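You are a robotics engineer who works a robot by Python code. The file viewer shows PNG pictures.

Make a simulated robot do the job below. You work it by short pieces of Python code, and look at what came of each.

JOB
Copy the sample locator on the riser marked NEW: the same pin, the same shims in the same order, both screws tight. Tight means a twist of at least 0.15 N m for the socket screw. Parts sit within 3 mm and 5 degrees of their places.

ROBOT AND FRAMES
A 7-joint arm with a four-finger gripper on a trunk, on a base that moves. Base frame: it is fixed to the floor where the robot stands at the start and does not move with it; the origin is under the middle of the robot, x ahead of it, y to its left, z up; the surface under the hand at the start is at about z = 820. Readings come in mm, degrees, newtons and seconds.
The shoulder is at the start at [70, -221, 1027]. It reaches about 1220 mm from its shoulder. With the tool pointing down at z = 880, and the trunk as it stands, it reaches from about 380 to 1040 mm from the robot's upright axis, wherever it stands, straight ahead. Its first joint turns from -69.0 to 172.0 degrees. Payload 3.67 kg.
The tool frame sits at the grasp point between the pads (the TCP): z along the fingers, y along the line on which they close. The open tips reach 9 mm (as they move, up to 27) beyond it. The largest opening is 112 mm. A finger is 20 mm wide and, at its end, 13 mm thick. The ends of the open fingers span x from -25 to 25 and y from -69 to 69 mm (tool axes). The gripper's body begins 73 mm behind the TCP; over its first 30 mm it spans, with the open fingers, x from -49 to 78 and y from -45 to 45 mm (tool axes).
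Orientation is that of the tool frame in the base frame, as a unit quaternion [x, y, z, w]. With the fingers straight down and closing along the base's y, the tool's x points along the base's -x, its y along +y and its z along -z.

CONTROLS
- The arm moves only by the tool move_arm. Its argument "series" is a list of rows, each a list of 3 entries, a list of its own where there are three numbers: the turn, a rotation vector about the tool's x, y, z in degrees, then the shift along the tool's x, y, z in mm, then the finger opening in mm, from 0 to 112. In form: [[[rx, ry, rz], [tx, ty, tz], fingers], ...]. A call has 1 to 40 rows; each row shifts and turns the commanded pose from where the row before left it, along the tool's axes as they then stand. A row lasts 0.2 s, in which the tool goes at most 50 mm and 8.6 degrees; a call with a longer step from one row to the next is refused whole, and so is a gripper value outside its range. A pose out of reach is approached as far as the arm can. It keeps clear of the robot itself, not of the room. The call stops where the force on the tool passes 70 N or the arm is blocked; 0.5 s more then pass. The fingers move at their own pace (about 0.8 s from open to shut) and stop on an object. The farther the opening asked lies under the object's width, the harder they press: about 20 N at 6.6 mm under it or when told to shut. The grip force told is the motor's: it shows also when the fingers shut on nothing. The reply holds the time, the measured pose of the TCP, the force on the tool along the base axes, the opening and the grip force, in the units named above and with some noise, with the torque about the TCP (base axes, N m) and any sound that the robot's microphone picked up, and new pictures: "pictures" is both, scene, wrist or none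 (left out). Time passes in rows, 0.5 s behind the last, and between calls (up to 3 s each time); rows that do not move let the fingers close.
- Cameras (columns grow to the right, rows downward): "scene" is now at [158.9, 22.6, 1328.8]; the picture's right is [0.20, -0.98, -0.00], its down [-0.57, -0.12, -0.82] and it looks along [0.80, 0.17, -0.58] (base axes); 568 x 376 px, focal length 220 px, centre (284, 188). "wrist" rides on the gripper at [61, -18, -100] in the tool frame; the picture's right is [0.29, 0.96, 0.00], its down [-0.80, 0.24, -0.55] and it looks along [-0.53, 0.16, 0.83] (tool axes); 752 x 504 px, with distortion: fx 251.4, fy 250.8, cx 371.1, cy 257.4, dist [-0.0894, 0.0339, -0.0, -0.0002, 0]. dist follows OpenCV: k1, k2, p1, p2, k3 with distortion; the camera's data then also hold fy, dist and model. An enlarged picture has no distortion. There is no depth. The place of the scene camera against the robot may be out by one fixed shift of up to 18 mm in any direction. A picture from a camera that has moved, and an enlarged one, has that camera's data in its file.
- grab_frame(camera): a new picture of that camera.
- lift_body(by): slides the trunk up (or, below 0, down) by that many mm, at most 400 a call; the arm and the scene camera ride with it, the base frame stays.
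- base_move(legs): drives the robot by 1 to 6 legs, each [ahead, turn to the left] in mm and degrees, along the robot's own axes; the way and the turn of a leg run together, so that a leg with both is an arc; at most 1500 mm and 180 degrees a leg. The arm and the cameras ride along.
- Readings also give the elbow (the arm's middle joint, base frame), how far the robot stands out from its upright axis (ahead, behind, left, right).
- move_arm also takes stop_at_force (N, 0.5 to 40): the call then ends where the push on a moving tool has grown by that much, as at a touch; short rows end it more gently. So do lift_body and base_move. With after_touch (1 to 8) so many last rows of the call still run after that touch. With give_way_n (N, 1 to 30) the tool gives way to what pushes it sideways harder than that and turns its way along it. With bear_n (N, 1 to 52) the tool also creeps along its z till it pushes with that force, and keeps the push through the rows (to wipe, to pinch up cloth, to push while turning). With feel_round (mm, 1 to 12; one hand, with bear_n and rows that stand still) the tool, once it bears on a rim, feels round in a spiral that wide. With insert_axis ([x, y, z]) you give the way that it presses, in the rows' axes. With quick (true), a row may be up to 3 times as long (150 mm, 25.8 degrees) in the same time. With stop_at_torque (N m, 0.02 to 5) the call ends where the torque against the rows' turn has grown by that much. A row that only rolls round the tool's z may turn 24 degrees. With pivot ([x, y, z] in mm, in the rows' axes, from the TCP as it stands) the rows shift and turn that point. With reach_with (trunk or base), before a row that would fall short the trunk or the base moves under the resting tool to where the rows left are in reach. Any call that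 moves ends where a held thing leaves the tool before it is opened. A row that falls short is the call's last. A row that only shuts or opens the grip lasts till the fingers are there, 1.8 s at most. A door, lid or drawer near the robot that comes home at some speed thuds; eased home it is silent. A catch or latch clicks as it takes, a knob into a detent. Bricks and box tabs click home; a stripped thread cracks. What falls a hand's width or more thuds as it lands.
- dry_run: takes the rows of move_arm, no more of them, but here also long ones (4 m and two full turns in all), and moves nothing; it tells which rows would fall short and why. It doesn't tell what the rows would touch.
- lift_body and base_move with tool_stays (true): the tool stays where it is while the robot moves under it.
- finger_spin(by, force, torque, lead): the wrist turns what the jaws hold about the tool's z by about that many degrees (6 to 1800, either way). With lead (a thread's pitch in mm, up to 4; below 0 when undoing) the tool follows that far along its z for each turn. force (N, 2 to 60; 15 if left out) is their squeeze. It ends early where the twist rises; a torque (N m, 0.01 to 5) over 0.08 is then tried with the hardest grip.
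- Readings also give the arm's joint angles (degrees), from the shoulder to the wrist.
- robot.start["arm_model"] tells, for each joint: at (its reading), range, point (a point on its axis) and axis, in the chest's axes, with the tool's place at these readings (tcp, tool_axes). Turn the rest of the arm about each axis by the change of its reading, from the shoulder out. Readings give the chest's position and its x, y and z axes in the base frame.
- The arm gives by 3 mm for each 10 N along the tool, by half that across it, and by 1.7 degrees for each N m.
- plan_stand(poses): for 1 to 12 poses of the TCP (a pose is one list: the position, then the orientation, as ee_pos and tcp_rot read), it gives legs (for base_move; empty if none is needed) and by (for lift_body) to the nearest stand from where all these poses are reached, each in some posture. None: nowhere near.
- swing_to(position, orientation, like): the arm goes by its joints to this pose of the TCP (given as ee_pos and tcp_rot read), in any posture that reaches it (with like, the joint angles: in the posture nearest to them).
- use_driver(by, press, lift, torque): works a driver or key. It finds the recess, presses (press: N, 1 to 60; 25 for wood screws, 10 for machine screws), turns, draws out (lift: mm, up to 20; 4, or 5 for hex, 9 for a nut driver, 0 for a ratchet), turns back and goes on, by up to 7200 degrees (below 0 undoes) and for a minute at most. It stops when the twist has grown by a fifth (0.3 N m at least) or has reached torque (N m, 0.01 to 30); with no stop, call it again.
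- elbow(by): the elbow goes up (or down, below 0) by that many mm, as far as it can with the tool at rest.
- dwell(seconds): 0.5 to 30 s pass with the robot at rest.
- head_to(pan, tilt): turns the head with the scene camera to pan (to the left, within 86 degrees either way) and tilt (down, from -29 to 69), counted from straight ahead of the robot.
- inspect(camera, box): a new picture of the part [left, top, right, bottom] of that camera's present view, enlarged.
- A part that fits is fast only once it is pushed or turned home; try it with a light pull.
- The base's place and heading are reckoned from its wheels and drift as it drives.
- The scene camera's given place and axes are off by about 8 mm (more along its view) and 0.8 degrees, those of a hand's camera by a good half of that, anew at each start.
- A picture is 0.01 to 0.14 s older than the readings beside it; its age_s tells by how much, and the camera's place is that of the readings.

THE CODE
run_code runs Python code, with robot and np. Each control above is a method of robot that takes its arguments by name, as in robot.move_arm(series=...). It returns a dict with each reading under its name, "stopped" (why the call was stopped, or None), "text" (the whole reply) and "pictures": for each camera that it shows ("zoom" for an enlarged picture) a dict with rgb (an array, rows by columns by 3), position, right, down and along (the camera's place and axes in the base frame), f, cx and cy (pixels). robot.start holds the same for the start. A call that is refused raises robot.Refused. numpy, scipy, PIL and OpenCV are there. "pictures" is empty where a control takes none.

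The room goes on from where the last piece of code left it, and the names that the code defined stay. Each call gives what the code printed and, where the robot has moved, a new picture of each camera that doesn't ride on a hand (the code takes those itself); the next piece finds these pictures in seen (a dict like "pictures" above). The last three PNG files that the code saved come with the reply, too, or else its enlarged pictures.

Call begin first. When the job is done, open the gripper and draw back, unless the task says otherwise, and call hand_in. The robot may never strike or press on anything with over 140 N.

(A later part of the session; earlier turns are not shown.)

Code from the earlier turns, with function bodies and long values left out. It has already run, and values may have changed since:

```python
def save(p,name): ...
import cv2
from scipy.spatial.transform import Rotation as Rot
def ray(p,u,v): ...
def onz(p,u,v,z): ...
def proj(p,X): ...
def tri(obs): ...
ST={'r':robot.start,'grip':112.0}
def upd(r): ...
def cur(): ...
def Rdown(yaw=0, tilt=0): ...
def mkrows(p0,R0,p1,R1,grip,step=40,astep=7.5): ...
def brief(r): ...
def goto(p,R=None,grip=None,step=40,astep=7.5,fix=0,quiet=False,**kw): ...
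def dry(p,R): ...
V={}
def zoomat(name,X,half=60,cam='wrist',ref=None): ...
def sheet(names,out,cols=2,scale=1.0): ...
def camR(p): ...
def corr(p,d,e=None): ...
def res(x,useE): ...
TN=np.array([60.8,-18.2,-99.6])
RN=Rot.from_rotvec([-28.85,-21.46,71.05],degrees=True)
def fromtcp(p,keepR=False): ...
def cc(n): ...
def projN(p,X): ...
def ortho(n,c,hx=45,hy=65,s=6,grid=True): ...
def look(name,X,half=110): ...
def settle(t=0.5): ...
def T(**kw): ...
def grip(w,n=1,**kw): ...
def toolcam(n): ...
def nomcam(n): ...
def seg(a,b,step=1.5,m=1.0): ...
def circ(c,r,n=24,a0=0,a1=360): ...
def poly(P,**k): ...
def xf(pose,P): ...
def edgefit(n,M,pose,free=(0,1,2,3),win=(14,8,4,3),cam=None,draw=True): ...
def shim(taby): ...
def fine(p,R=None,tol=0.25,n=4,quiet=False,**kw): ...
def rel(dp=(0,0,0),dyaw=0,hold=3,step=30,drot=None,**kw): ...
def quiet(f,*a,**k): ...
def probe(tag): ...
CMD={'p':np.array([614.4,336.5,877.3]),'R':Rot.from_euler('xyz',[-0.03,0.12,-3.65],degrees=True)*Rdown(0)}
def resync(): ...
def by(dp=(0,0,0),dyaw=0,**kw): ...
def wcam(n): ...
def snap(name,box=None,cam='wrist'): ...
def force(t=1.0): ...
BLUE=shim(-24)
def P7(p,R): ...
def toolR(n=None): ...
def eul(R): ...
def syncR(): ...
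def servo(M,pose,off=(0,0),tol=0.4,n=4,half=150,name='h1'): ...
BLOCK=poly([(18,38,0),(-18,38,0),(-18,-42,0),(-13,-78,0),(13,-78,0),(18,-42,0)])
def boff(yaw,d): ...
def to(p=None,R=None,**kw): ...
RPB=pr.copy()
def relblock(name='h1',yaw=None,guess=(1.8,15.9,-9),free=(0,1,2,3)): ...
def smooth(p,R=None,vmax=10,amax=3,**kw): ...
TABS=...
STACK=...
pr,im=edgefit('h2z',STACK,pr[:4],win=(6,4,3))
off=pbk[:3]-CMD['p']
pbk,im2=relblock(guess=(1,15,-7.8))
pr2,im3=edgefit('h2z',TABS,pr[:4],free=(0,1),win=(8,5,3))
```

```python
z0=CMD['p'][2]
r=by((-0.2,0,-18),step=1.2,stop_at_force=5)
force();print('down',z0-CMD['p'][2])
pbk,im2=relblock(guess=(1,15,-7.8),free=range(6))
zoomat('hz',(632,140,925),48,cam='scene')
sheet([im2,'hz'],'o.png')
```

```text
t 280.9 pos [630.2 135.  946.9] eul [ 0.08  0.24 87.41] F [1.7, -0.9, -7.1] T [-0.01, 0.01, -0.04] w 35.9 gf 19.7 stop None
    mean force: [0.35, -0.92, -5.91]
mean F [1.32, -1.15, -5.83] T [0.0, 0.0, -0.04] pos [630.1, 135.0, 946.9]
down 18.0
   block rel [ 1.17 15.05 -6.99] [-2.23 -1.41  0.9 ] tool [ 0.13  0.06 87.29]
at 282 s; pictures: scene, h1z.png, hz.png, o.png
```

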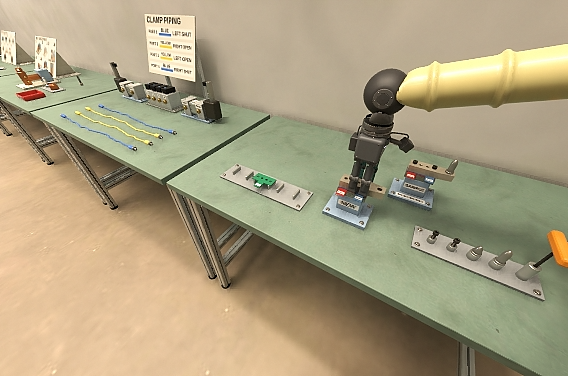

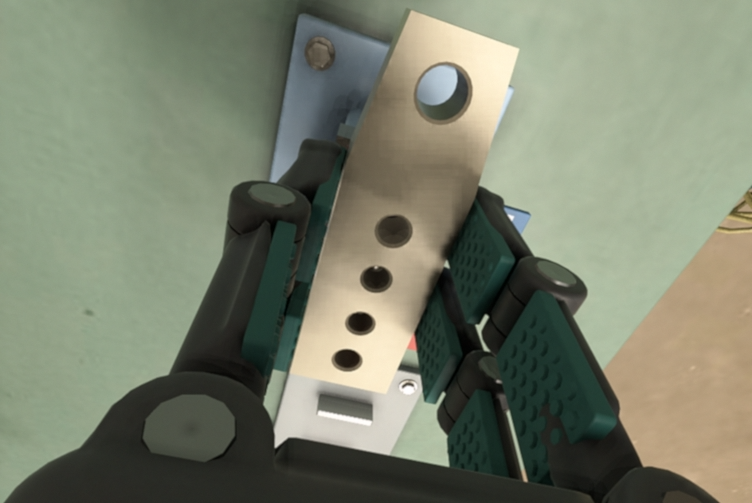

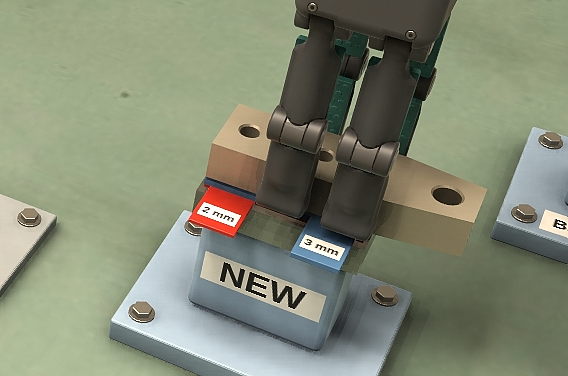

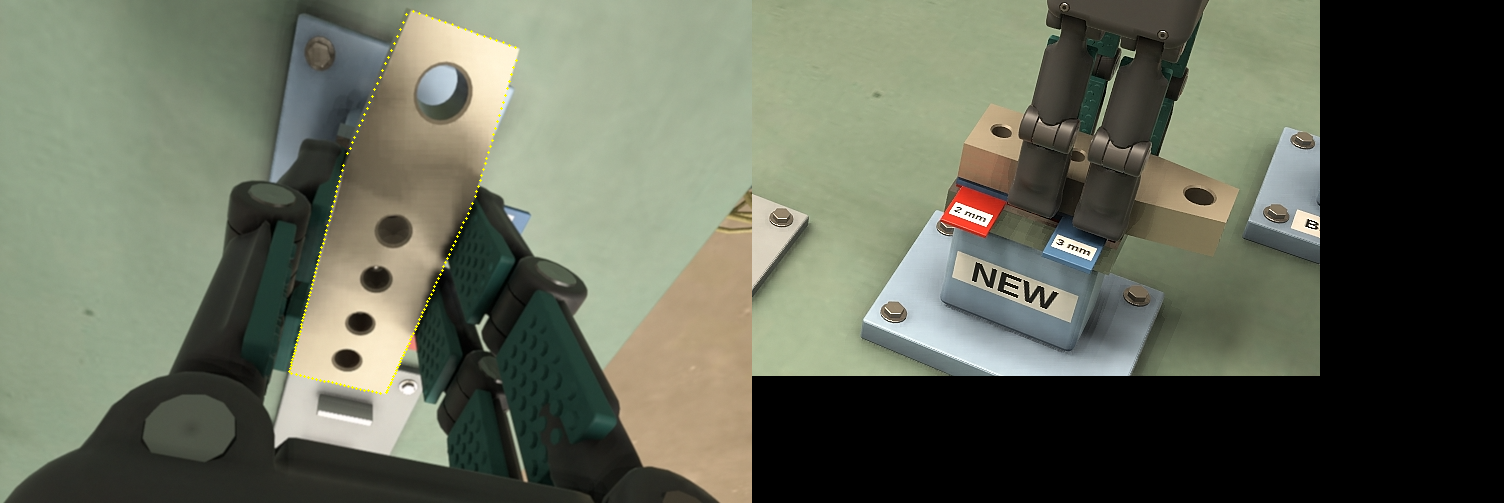

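```python
z0=CMD['p'][2]
r=by((0.2,-0.1,-9),step=1,stop_at_force=9)
f=force();print('down',z0-CMD['p'][2])
if r['stopped']:
    grip(48,3)
    by((0,0,45),step=10)
    pbk,im2=relblock(guess=(1,15,-52.5),free=range(6));print(pbk)
    zoomat('hz',(632,140,925),48,cam='scene')
    sheet([im2,'hz'],'o.png')
```

```text
t 283.9 pos [631.2 136.1 943.8] eul [ 0.16  0.   87.41] F [-2.1, -0.3, -4.5] T [0.08, 0.03, 0.0] w 35.9 gf 19.5 stop stopped in row 8: the force on the tool changed by as much as was asked; the commanded pose now lies on the row's line, as far along as the tool got
mean F [1.65, 0.12, -4.52] T [0.08, -0.05, -0.03] pos [631.1, 136.1, 943.8]
down 1.2000000000000455
t 287.6 pos [629.  137.3 989. ] eul [ 0.    0.   87.32] F [0.1, -0.1, -0.1] T [0.01, -0.03, 0.0] w 47.9 gf 0.0 stop None
    mean force: [-0.1, 0.14, 0.14]
   block rel [  2.52  13.81 -52.04] [-2.33 -0.29  0.13] tool [ 0.01 -0.07 87.34]
[633.72 149.91 936.76  -2.33  -0.29   0.13]
at 288 s; pictures: scene, h1z.png, hz.png, o.png
```

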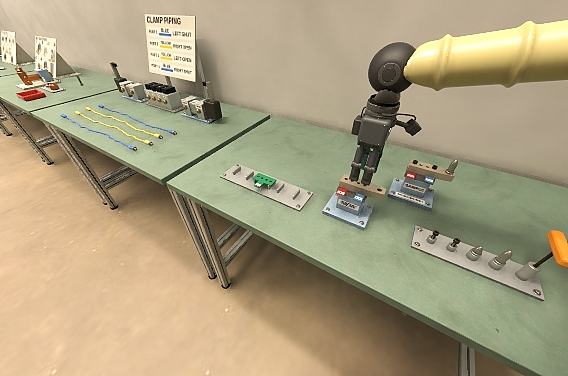

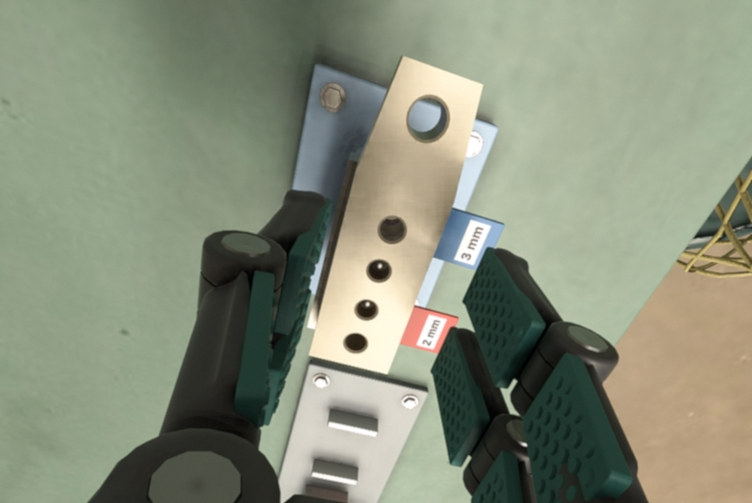

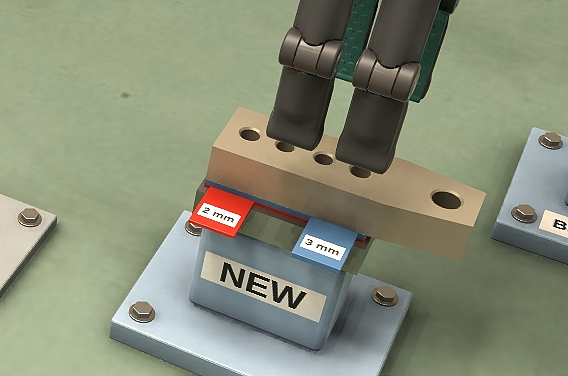

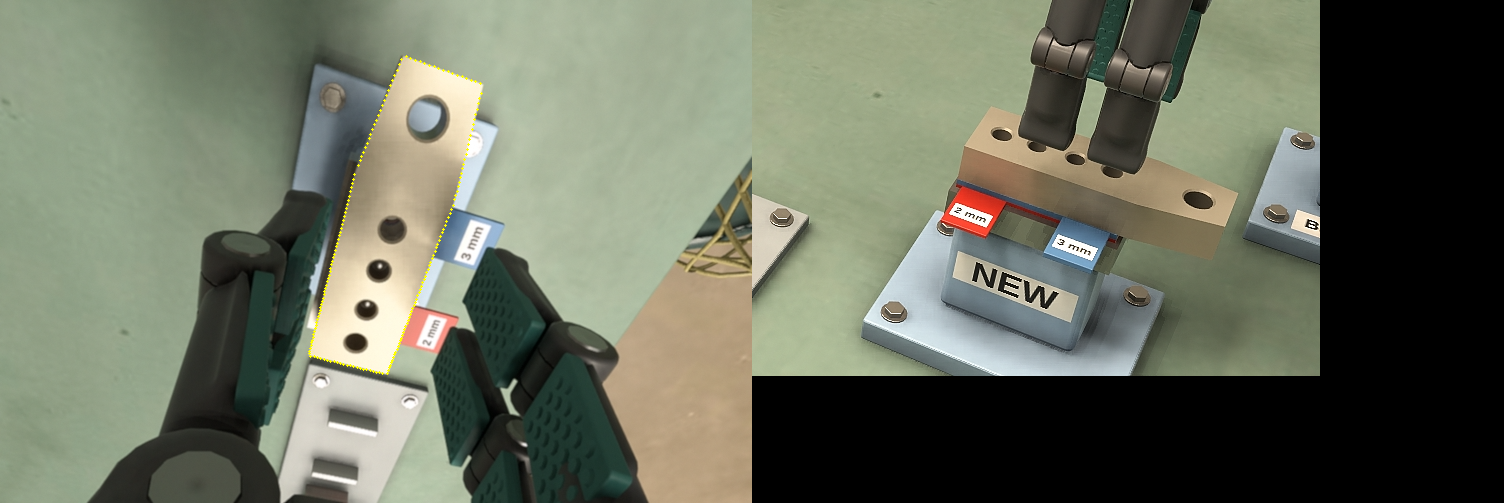

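```python
to((631,136,1050),show=False)
to((500,400,1070),Rdown(39))
r=upd(robot.base_move(legs=[[0,-38]]));print(r['robot x, y, heading'],r['stopped'])
settle(1);resync();syncR()
robot.head_to(pan=0,tilt=42)
grip(40,1)
to((660,141,1010),Rdown(0))
print(ST['r']['joint angles'])
look('h1',(633,125,936),150)
pbk,im=edgefit('h1z',BLOCK,(633,143,936,-3.2),win=(35,20,10,5,3))
sheet([im],'o.png',cols=1)
```

```text
t 291.6 pos [ 498.4  401.  1071.1] eul [ 0.04  0.11 39.15] F [-0.9, 0.1, 0.1] T [0.02, -0.01, 0.0] w 47.9 gf 0.0 stop None
    mean force: [-0.07, 0.54, 0.06]
[2.1, -3.4, -0.6] None
!! reading off cmd by [-2.8 -2.9  0.1]
t 298.7 pos [ 657.2  138.1 1010.1] eul [ 0.11  0.23 -0.46] F [-1.0, -0.9, -0.2] T [0.01, -0.02, -0.02] w 39.9 gf 0.1 stop None
    mean force: [0.07, 1.17, 0.33]
[141.2, 3.5, 50.6, 96.1, -34.6, -64.0, 59.2]
h1z pose [635.86 142.67 936.26  -3.25   0.     0.  ] n 179 / 192 inl 172 med 0.25
at 299 s; pictures: scene, h1.png, h1z.png, o.png
```

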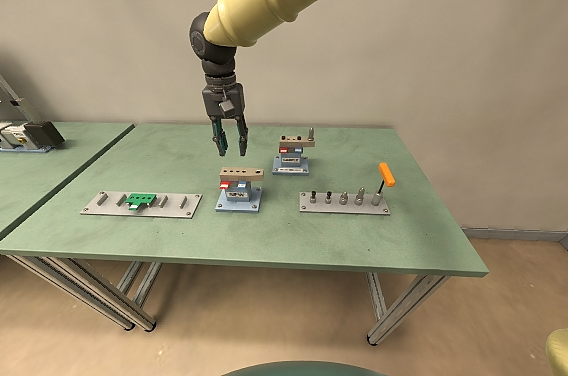

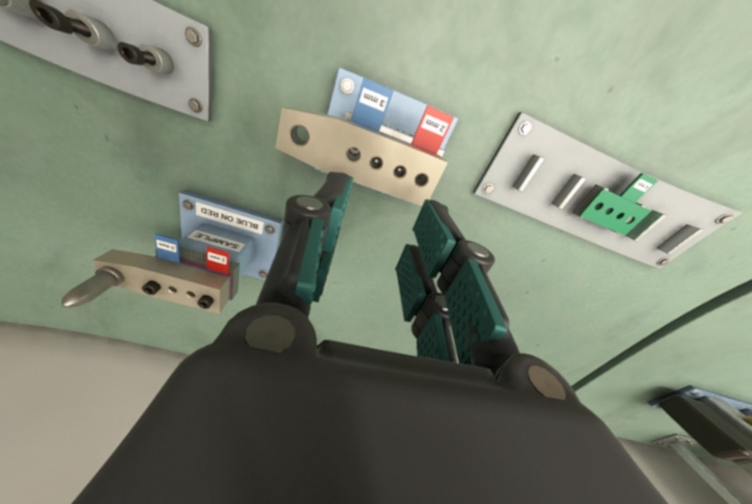

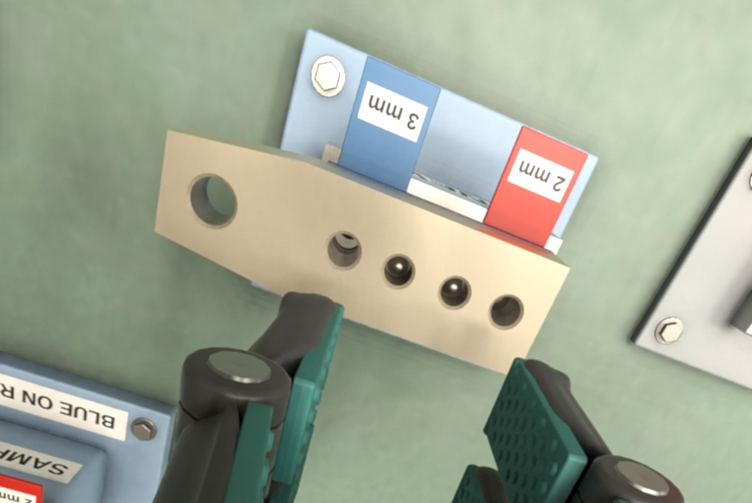

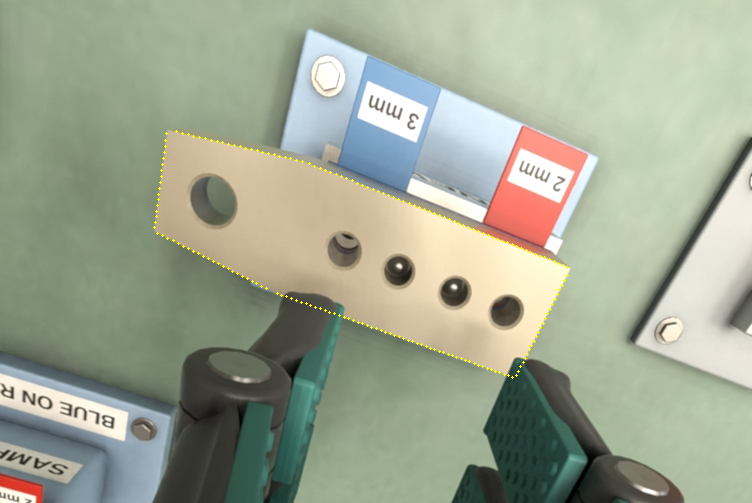

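```python
dd=np.array([-2.4,-1.5,0]);CMD['p']=CMD['p']+dd;pbk[:3]+=dd;BP=pbk.copy()
syncR();YAW=-3.25
to((660,0,1010),Rdown(YAW),show=False)
to((665,-70,930))
look('a1',(618,-80,855),70)
to((618,-80,915),show=True)
look('a2',(618,-80,855),70)
zoomat('hz',(617,-100,850),48,cam='scene')
sheet(['a1z','a2z','hz','a2'],'o.png')
```

```text
!! reading off cmd by [ 3.7 -2.9  0. ]
!! reading off cmd by [5.1 1.6 1. ]
t 301.7 pos [670.1 -68.4 931. ] eul [-0.11 -0.12 -2.86] F [0.3, 0.7, 0.1] T [-0.01, 0.02, -0.03] w 39.9 gf 0.1 stop None
    mean force: [0.42, -0.29, -0.31]
!! reading off cmd by [4.9 0.6 0.8]
t 302.7 pos [622.9 -79.4 915.8] eul [-0.11 -0.23 -2.86] F [0.8, 0.2, -0.2] T [0.02, 0.02, -0.02] w 39.9 gf 0.1 stop None
    mean force: [-0.92, 0.07, -0.67]
at 303 s; pictures: scene, a2z.png, hz.png, o.png
```

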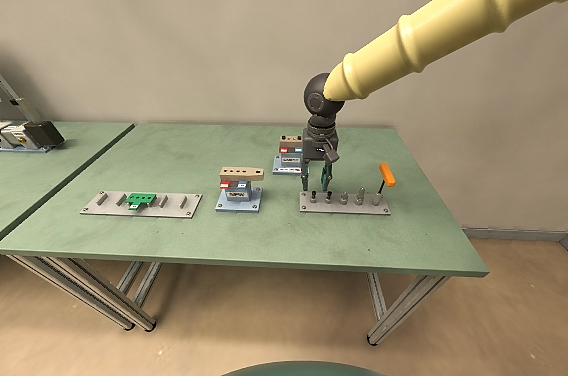

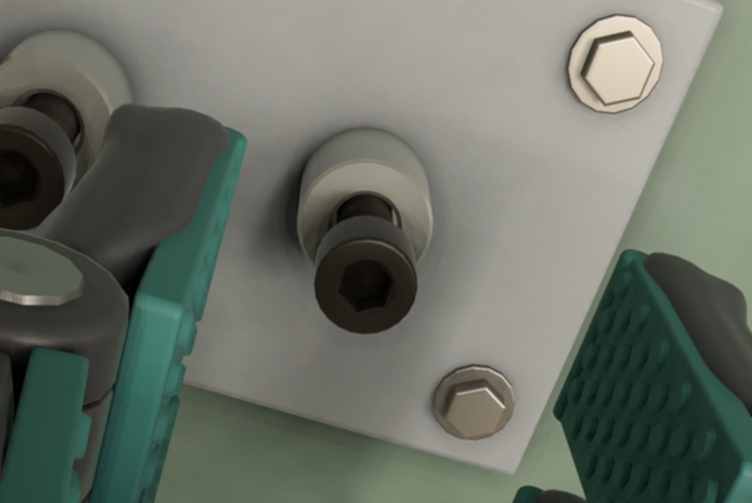

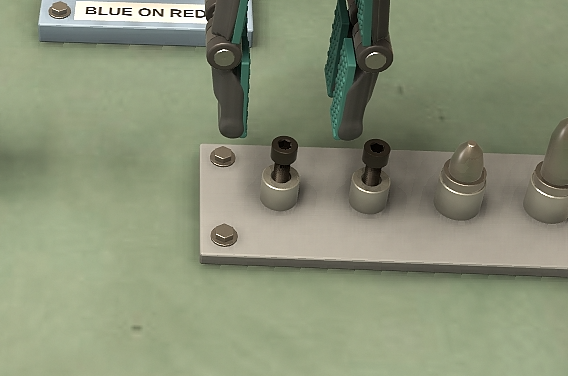

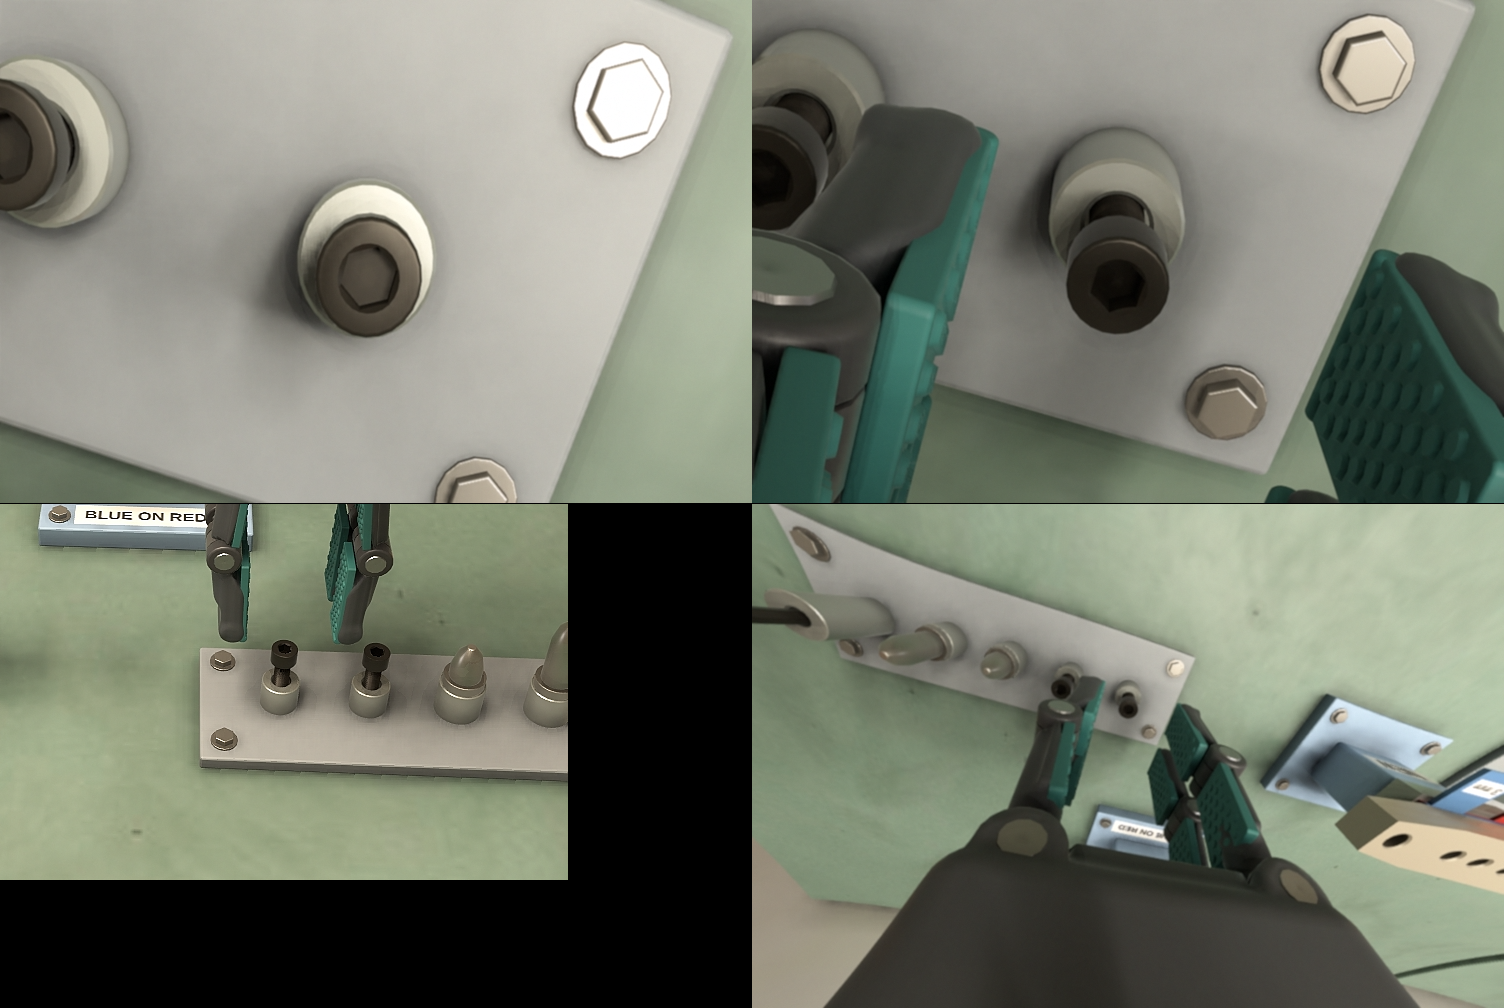

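```python
def TW(**kw): return tri([(wcam(k),*v) for k,v in kw.items()])
X,e=TW(a1z=(369,278),a2z=(366,285));print(X,e,X-CMD['p'])
print('holder top',TW(a1z=(366,257),a2z=(365,218)),'plate corner',TW(a1z=(732,38),a2z=(722,8)))
for n,pts in (('a1z',[(317,278),(421,278),(369,219),(369,337)]),('a2z',[(315,285),(417,285),(366,238),(366,333)])):
    P=[onz(wcam(n),u,v,X[2]) for u,v in pts];print(np.linalg.norm(P[0]-P[1]),np.linalg.norm(P[2]-P[3]))
HEAD=circ((0,0,0),6.5,n=40)
for n in('a1z','a2z'): edgefit(n,HEAD,(*X,0),free=(0,1,2),win=(6,4,3))
```

```text
[614.68 -81.76 865.3 ] [0.57, 0.57] [ -3.32  -1.76 -49.7 ]
holder top (array([614.3 , -81.97, 841.72]), [0.63, 0.63]) plate corner (array([577.98, -39.91, 826.56]), [0.63, 0.63])
12.690821314317223 12.697546230919002
12.891025918303958 12.699827813169131
a1z pose [614.83 -82.33 865.35   0.     0.     0.  ] n 40 / 40 inl 31 med 0.44
a2z pose [614.69 -81.19 865.38   0.     0.     0.  ] n 40 / 40 inl 33 med 0.23
at 303 s; pictures: none, as the robot has not moved
```

```python
def servo_head(X,n=3,tol=0.35,M=None,name='h1',half=63):
    M=HEAD if M is None else M
    for i in range(n):
        look(name,X,half)
        p,im=edgefit(name+'z',M,(*X,0),free=(0,1),win=(14,8,4,3));X=p[:3]
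        e=X[:2]-CMD['p'][:2]
        if np.linalg.norm(e)<tol: break
        assert np.linalg.norm(e)<4
        by((e[0],e[1],0),show=False)
    print('  resid',e,'rel z',X[2]-CMD['p'][2],eul(toolR(name)));return X,im
X=np.array([614.7,-81.2,865.35])
grip(34,1)
to((*X[:2],897),step=8)
X,im=servo_head(X)
to((*CMD['p'][:2],X[2]+16.5),step=4,stop_at_force=4)
X,im2=servo_head(X,n=2)
sheet([im,im2],'o.png')
```

```text
!! reading off cmd by [ 4.1 -0.2  0.9]
t 304.3 pos [618.8 -81.4 897.9] eul [-0.11 -0.23 -2.86] F [-0.4, -1.0, 0.4] T [-0.01, 0.0, 0.05] w 33.8 gf 0.1 stop None
    mean force: [0.04, -0.05, 0.18]
h1z pose [615.82 -81.17 865.35   0.     0.     0.  ] n 40 / 40 inl 35 med 0.23
h1z pose [615.87 -80.8  865.35   0.     0.     0.  ] n 40 / 40 inl 35 med 0.29
!! reading off cmd by [ 3.63 -1.4  -1.5 ]
h1z pose [616.85 -80.07 865.35   0.     0.     0.  ] n 40 / 40 inl 25 med 0.66
  resid [0.98 0.73] rel z -31.649999999999977 [-0.17 -0.08 -2.76]
!! reading off cmd by [4.15 0.37 1.25]
t 307.8 pos [621.  -79.7 883.1] eul [-0.11 -0.12 -2.86] F [-0.2, -0.7, 0.3] T [-0.02, 0.01, 0.0] w 33.8 gf 0.0 stop None
    mean force: [0.13, 0.09, 0.13]
h1z pose [615.95 -81.74 865.35   0.     0.     0.  ] n 40 / 40 inl 27 med 0.51
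!! reading off cmd by [ 5.85  2.24 -0.85]
h1z pose [615.92 -82.11 865.35   0.     0.     0.  ] n 40 / 40 inl 27 med 0.63
  resid [-0.03 -0.37] rel z -16.5 [-0.15 -0.21 -2.78]
at 309 s; pictures: scene, h1.png, h1z.png, o.png
```

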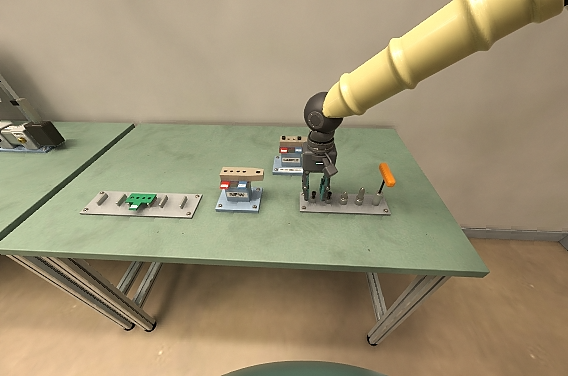

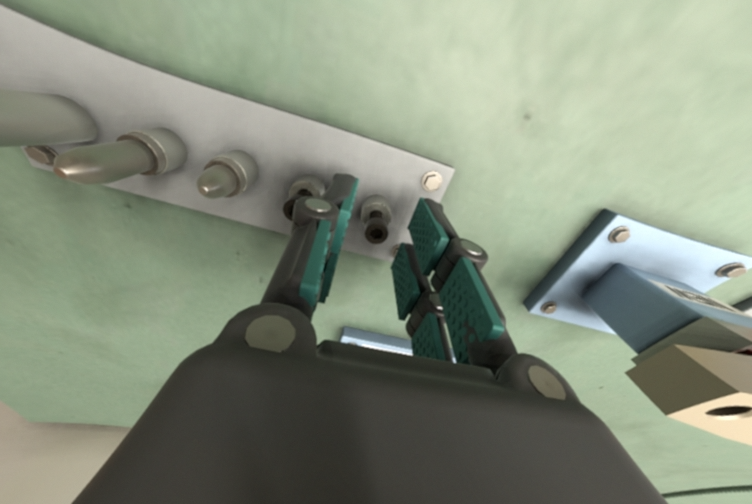

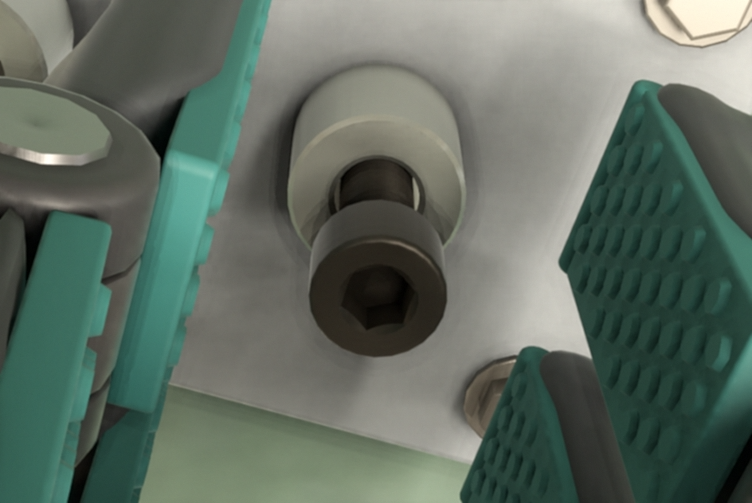

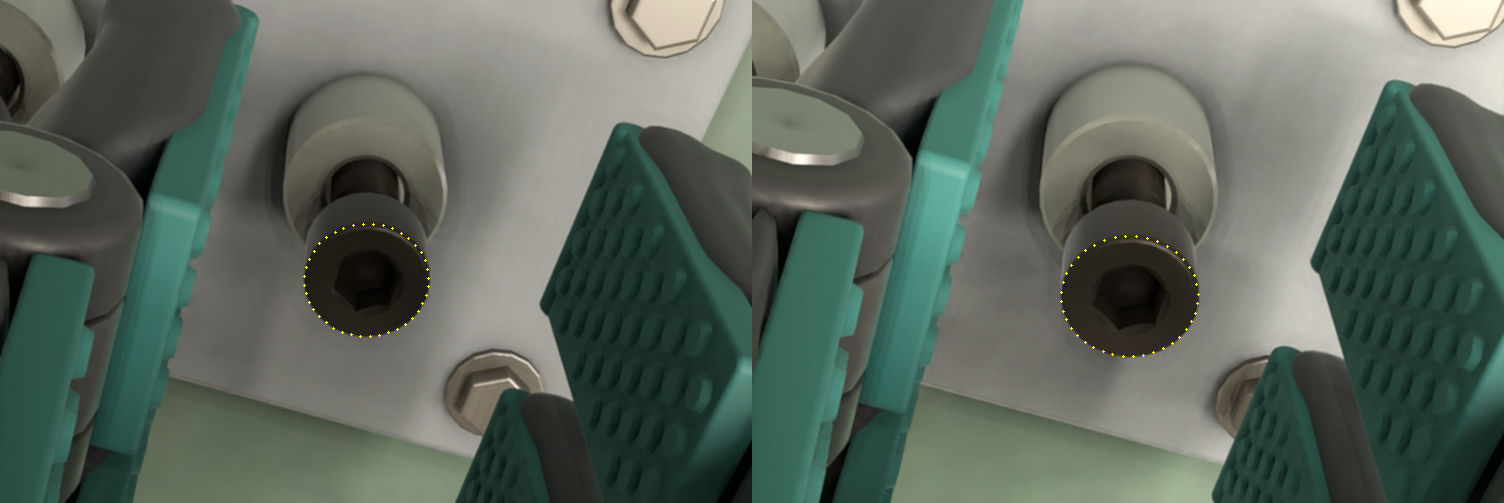

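```python
def reloc(show=True):
    p=robot.grab_frame(camera='wrist')['pictures']['wrist'];R=camR(p)*RN.inv()
    new=0.35*cur()[0]+0.65*(np.array(p['position'])-R.apply(TN));d=new-CMD['p'];CMD['p']=new
    if show: print('reloc',d)
    return d
X=X+reloc()
r=grip(16,2);brief(r)
look('h1',X,63)
r=grip(6,2);brief(r)
r=grip(1,3);brief(r)
look('h2',X,63)
zoomat('hz',(617,-80,860),48,cam='scene')
sheet(['h1z','h2z','hz'],'o.png')
```

```text
reloc [ 2.81  1.27 -0.69]
t 310.0 pos [620.  -81.1 881.1] eul [-0.11 -0.12 -2.86] F [0.2, 0.9, 0.3] T [0.0, -0.01, 0.0] w 15.8 gf 0.2 stop None
t 310.8 pos [620.2 -81.6 881.5] eul [-0.11 -0.12 -2.86] F [0.9, -0.1, 1.3] T [0.01, -0.01, -0.03] w 8.1 gf 3.2 stop None
t 316.4 pos [620.2 -81.6 881.5] eul [-0.11 -0.12 -2.86] F [-0.1, 0.6, 1.3] T [-0.02, 0.0, -0.03] w 8.1 gf 3.6 stop None
at 316 s; pictures: scene, h2z.png, hz.png, o.png
```

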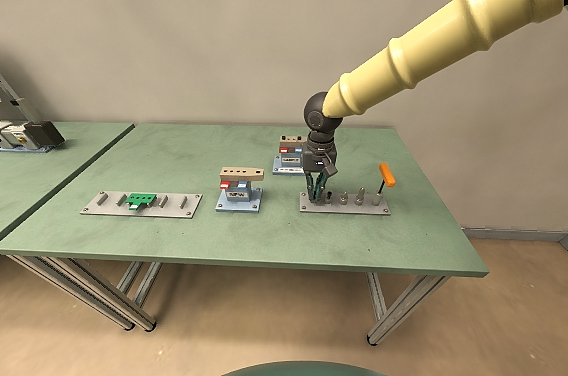

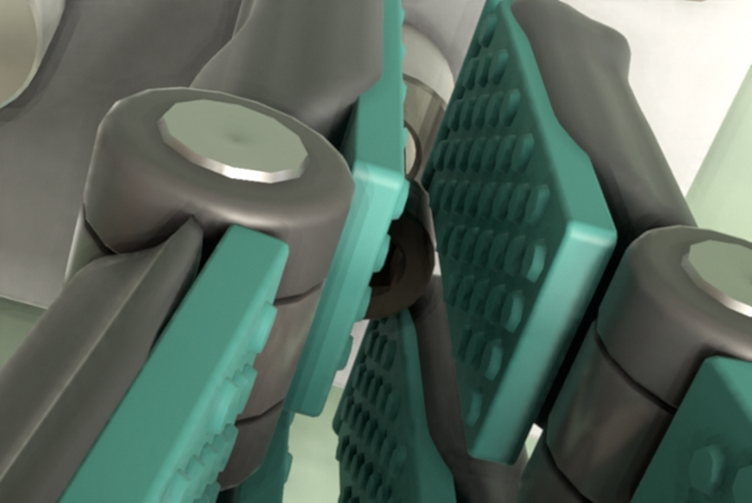

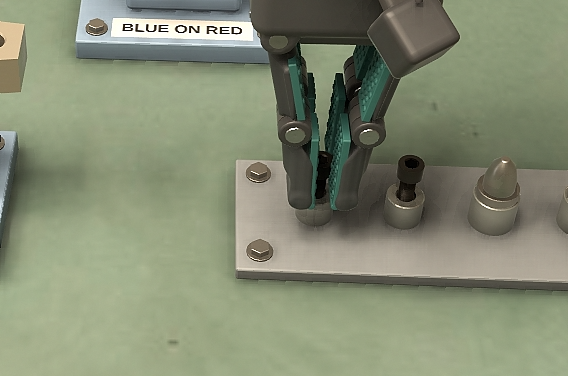

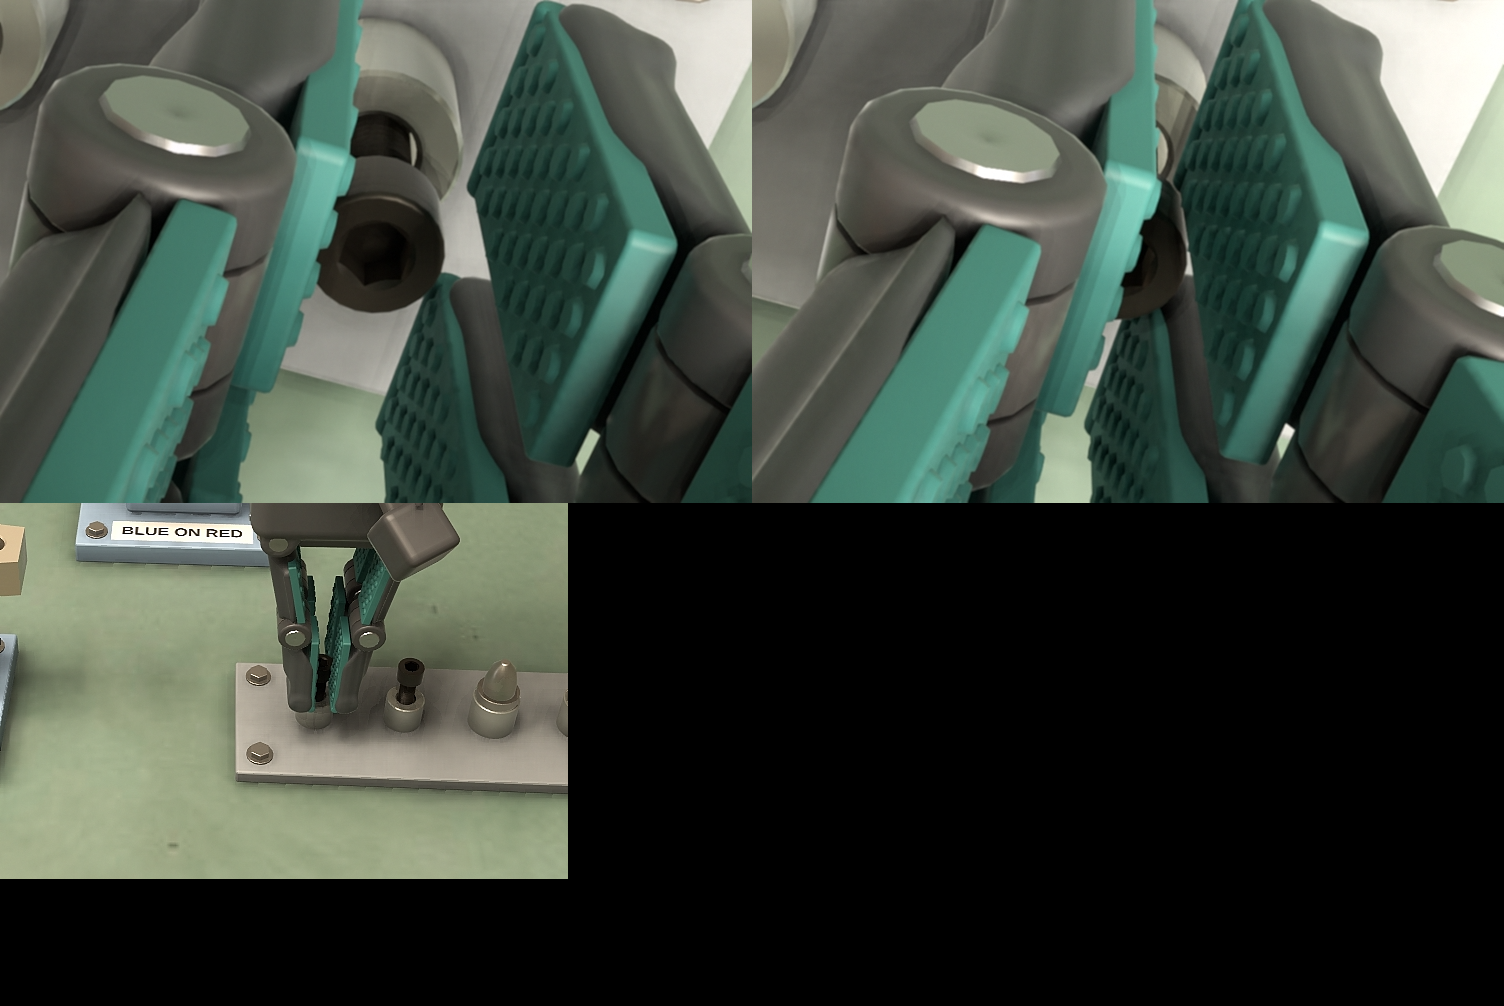

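```python
r=grip(0,1);print(r['text'])
r=settle(1);brief(r)
```

```text
t: 321.6
ee_pos: [620.2, -81.6, 881.5]
tcp_rot: [0.025, 1.0, -0.001, 0.001]
ft_force: [-0.4, -0.9, 1.0]
mean force: [0.07, 0.06, 0.63]
ft_torque: [0.0, 0.0, -0.02]
width: 8.1
gripper_force: 3.1
joint angles: [142.6, 19.6, 35.0, 118.5, -49.2, -48.8, 60.0]
elbow: [391.2, -380.1, 1400.7]
joints allow a turn about the tool's z of: [170.0, -250.0]
trunk travel left (down, up): [-473.0, 367.0]
robot x, y, heading: [2.2, -3.4, -0.5]
stands out: [686.0, 280.0, 300.0, 466.0]
chest position: [-0.1, -0.3, 1025.3]
chest axes: [[0.9999, -0.0123, -0.0001], [0.0123, 0.9999, 0.0003], [0.0001, -0.0003, 1.0]]
head pan, tilt: [-0.1, 41.9]
t 322.6 pos [620.2 -81.6 881.5] eul [-0.11 -0.12 -2.86] F [0.2, 0.3, 0.8] T [-0.02, 0.03, 0.04] w 8.1 gf 3.0 stop None
at 323 s; pictures: scene
```

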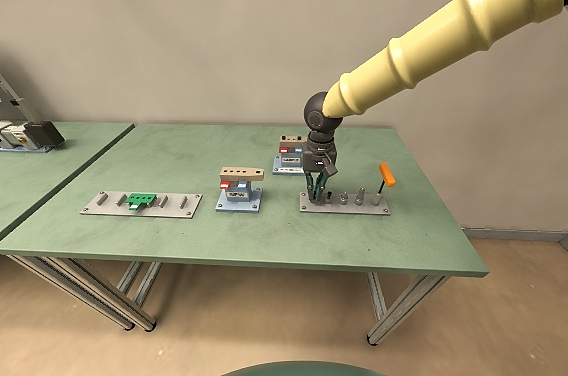

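```python
r=grip(18,2);brief(r)
r=grip(0,1);brief(r)
r=settle(1);brief(r)
look('h2',X,63)
```

```text
t 323.4 pos [621.  -82.2 882. ] eul [ 0.   -0.11 -2.86] F [-0.3, -0.1, -0.1] T [0.01, -0.02, -0.02] w 17.7 gf 0.0 stop None
t 324.0 pos [620.5 -80.8 880.9] eul [ 0.   -0.11 -2.86] F [-0.6, 0.4, -0.1] T [0.0, -0.02, -0.01] w 7.4 gf 19.7 stop None
t 325.0 pos [620.5 -80.8 880.9] eul [-0.23 -0.12 -2.86] F [-0.7, 0.4, 0.0] T [0.0, 0.03, -0.02] w 7.4 gf 19.8 stop None
at 325 s; pictures: scene, h2.png, h2z.png
```

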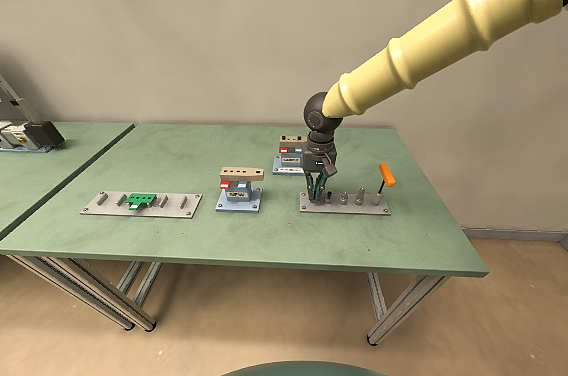

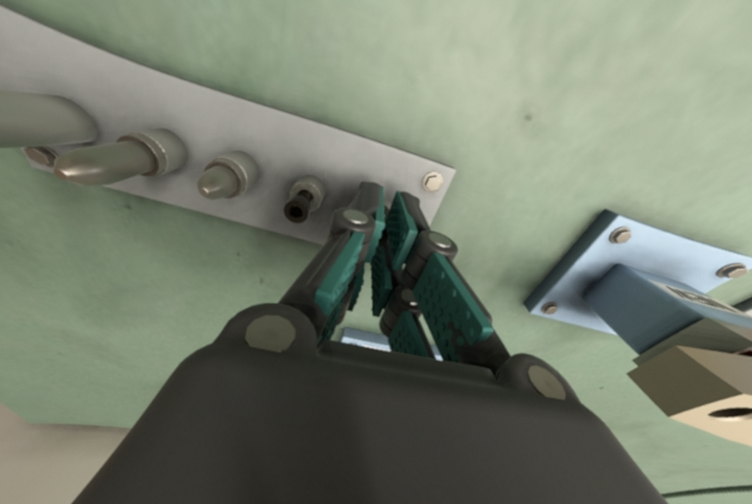

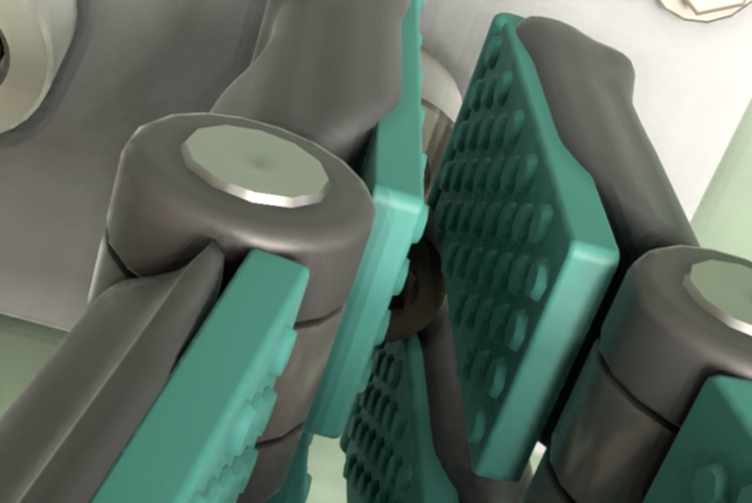

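```python
by((0,0,25),step=3,stop_at_force=5)
smooth((600,-20,1010),vmax=15)
zoomat('hz1',CMD['p']+[0,0,-30],48,cam='scene')
smooth((600,-20,1010),Rdown(YAW+90),amax=7)
zoomat('hz2',CMD['p']+[0,0,-30],48,cam='scene')
sheet([cv2.resize(V[n]['rgb'],None,fx=1.4,fy=1.4,interpolation=cv2.INTER_CUBIC) for n in ['hz1','hz2']],'o.png')
```

```text
t 327.4 pos [620.2 -81.6 906.7] eul [-0.11 -0.   -2.86] F [0.0, 0.5, -0.6] T [0.01, 0.03, -0.01] w 7.4 gf 20.1 stop None
    mean force: [-0.06, -0.41, -0.02]
t 330.5 pos [ 601.   -20.5 1010.5] eul [-0.11 -0.   -2.86] F [0.2, 0.4, -0.9] T [0.0, 0.0, -0.01] w 7.4 gf 19.7 stop None
t 335.4 pos [ 600.9  -19.3 1009.7] eul [-0.16 -0.17 87.  ] F [-0.3, 0.0, 0.2] T [-0.02, 0.01, 0.02] w 7.4 gf 19.4 stop None
at 335 s; pictures: scene, hz1.png, hz2.png, o.png
```

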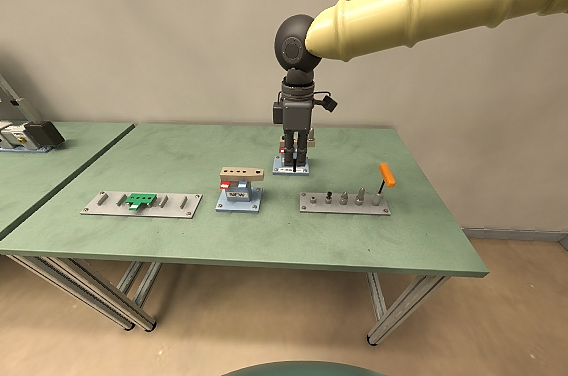

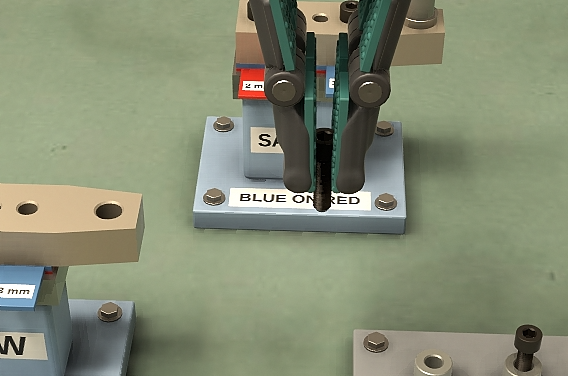

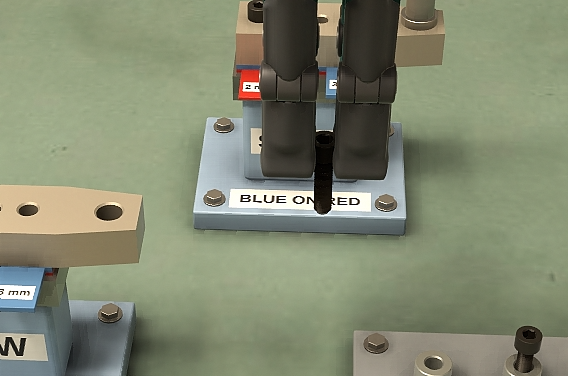

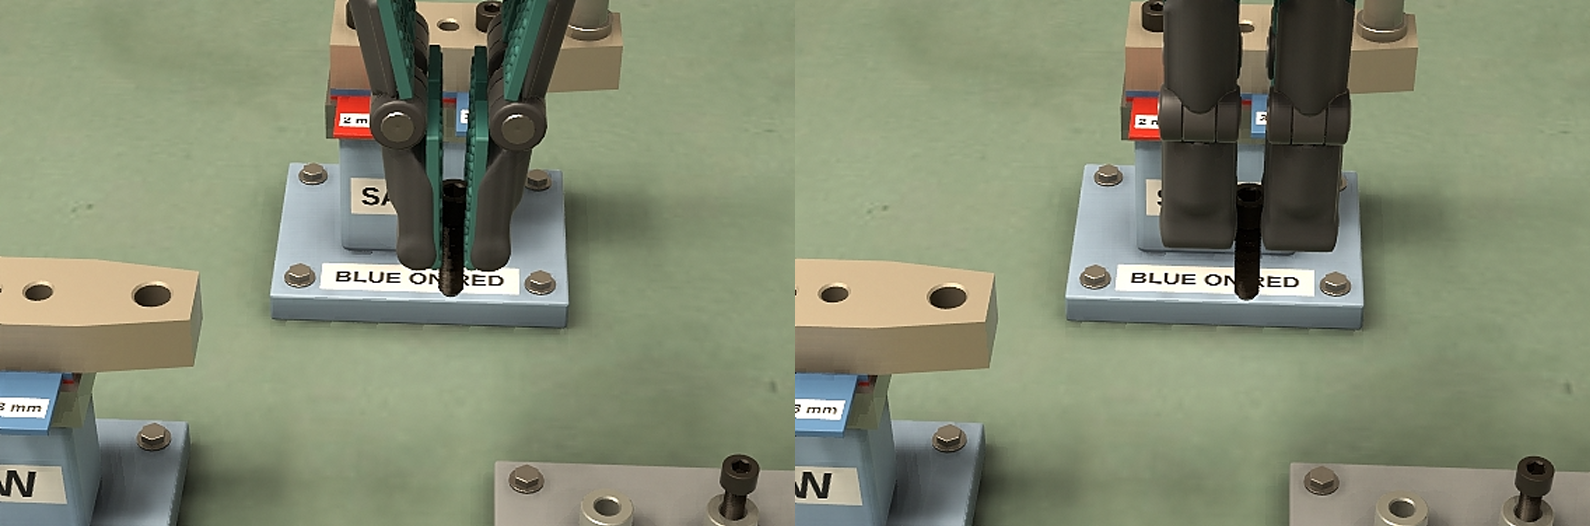

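```python
BLOCKH=np.vstack([BLOCK,circ((0,-64,0),7.0),circ((0,-26,0),5.4),circ((0,26,0),5.4),circ((0,-9,0),5),circ((0,9,0),5)])
def hole(p,y): return xf(np.r_[p[:4],0,0],np.array([[0,y,0.]]))[0]
H=hole(BP,26)
smooth((H[0],H[1],1015),Rdown(YAW),vmax=20,amax=7)
reloc();syncR()
to((H[0],H[1],998),Rdown(YAW),step=6)
look('h1',(630,135,936),170)
pbk,im=edgefit('h1z',BLOCKH,BP[:4],win=(14,8,4,3));print(hole(pbk,26)-CMD['p'],eul(toolR('h1')))
zoomat('hz',H+[0,0,10],48,cam='scene')
sheet([im,'hz'],'o.png')
```

```text
t 340.1 pos [ 635.   166.1 1015.6] eul [-0.11 -0.   -2.75] F [0.1, -0.7, 0.7] T [0.02, 0.01, 0.03] w 7.4 gf 19.9 stop None
reloc [-0.59  0.04 -0.35]
t 341.1 pos [636.7 166.5 999. ] eul [-0.11 -0.   -3.32] F [-0.2, 0.3, -1.2] T [0.0, -0.05, -0.01] w 7.4 gf 20.3 stop None
    mean force: [0.04, 0.16, -0.46]
h1z pose [633.16 139.81 935.38  -3.19   0.     0.  ] n 279 / 312 inl 218 med 0.26
[ -0.32  -1.36 -62.62] [-0.13 -0.06 -3.29]
at 341 s; pictures: scene, h1z.png, hz.png, o.png
```

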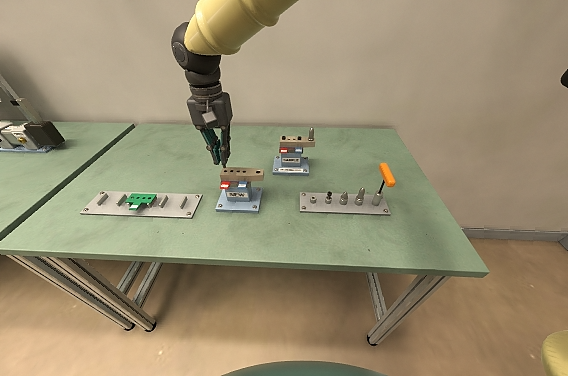

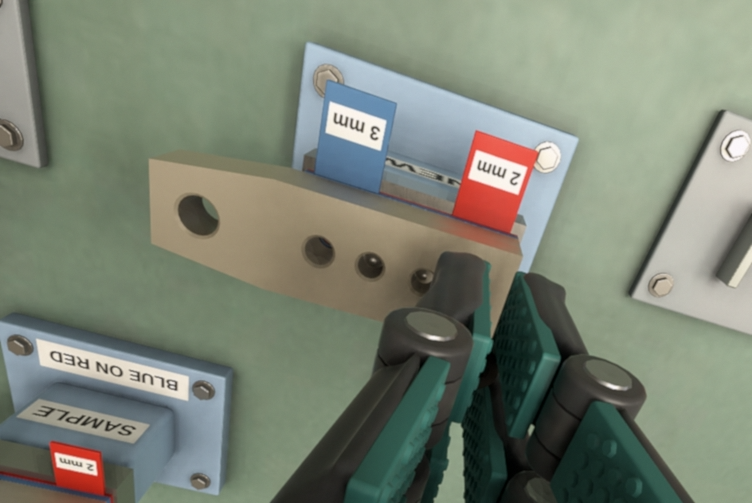

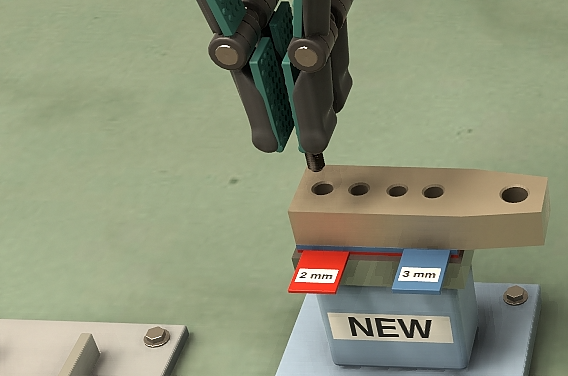

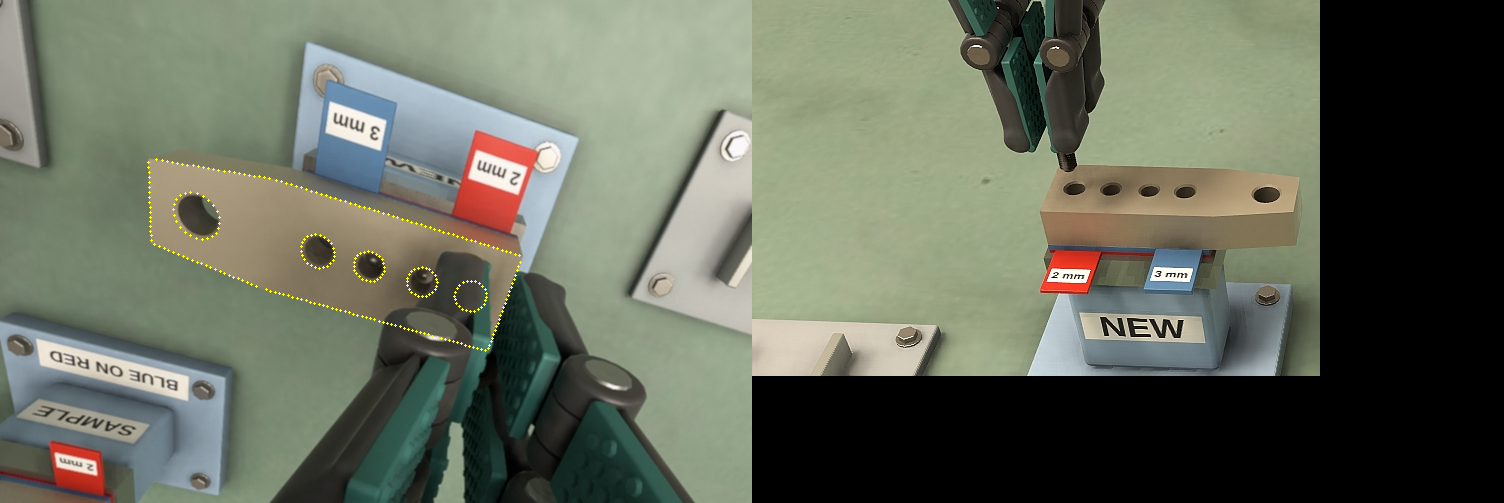

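```python
def servo_hole(y,pb,n=3,tol=0.4,name='h1',bias=(0,0)):
    for i in range(n):
        look(name,(pb[0]-3,pb[1]-5,pb[2]),170)
        pb,im=quiet(edgefit,name+'z',BLOCKH,pb[:4],win=(14,8,4,3))
        d=hole(pb,y)-CMD['p'];e=d[:2]+bias;print('  hole rel',d,eul(toolR(name)))
        if np.linalg.norm(e)<tol or i==n-1: break
        assert np.linalg.norm(e)<5
        by((e[0],e[1],0),show=False)
    return pb,im
by((-0.3,-1.3,-6),step=2,stop_at_force=3)
pbk,im=servo_hole(26,pbk)
zoomat('hz',H+[0,0,5],32,cam='scene')
sheet([im,'hz'],'o.png')
```

```text
t 342.6 pos [634.  166.2 992.1] eul [-0.11 -0.   -3.32] F [0.0, 0.2, 1.0] T [-0.01, 0.03, 0.04] w 7.4 gf 20.4 stop None
    mean force: [0.18, 0.01, -0.46]
  hole rel [  0.2    0.55 -56.45] [-0.12  0.04 -3.25]
  hole rel [  0.12   0.51 -56.4 ] [-0.12  0.05 -3.25]
  hole rel [  0.02  -0.42 -56.24] [-0.12 -0.02 -3.36]
at 344 s; pictures: scene, h1z.png, hz.png, o.png
```

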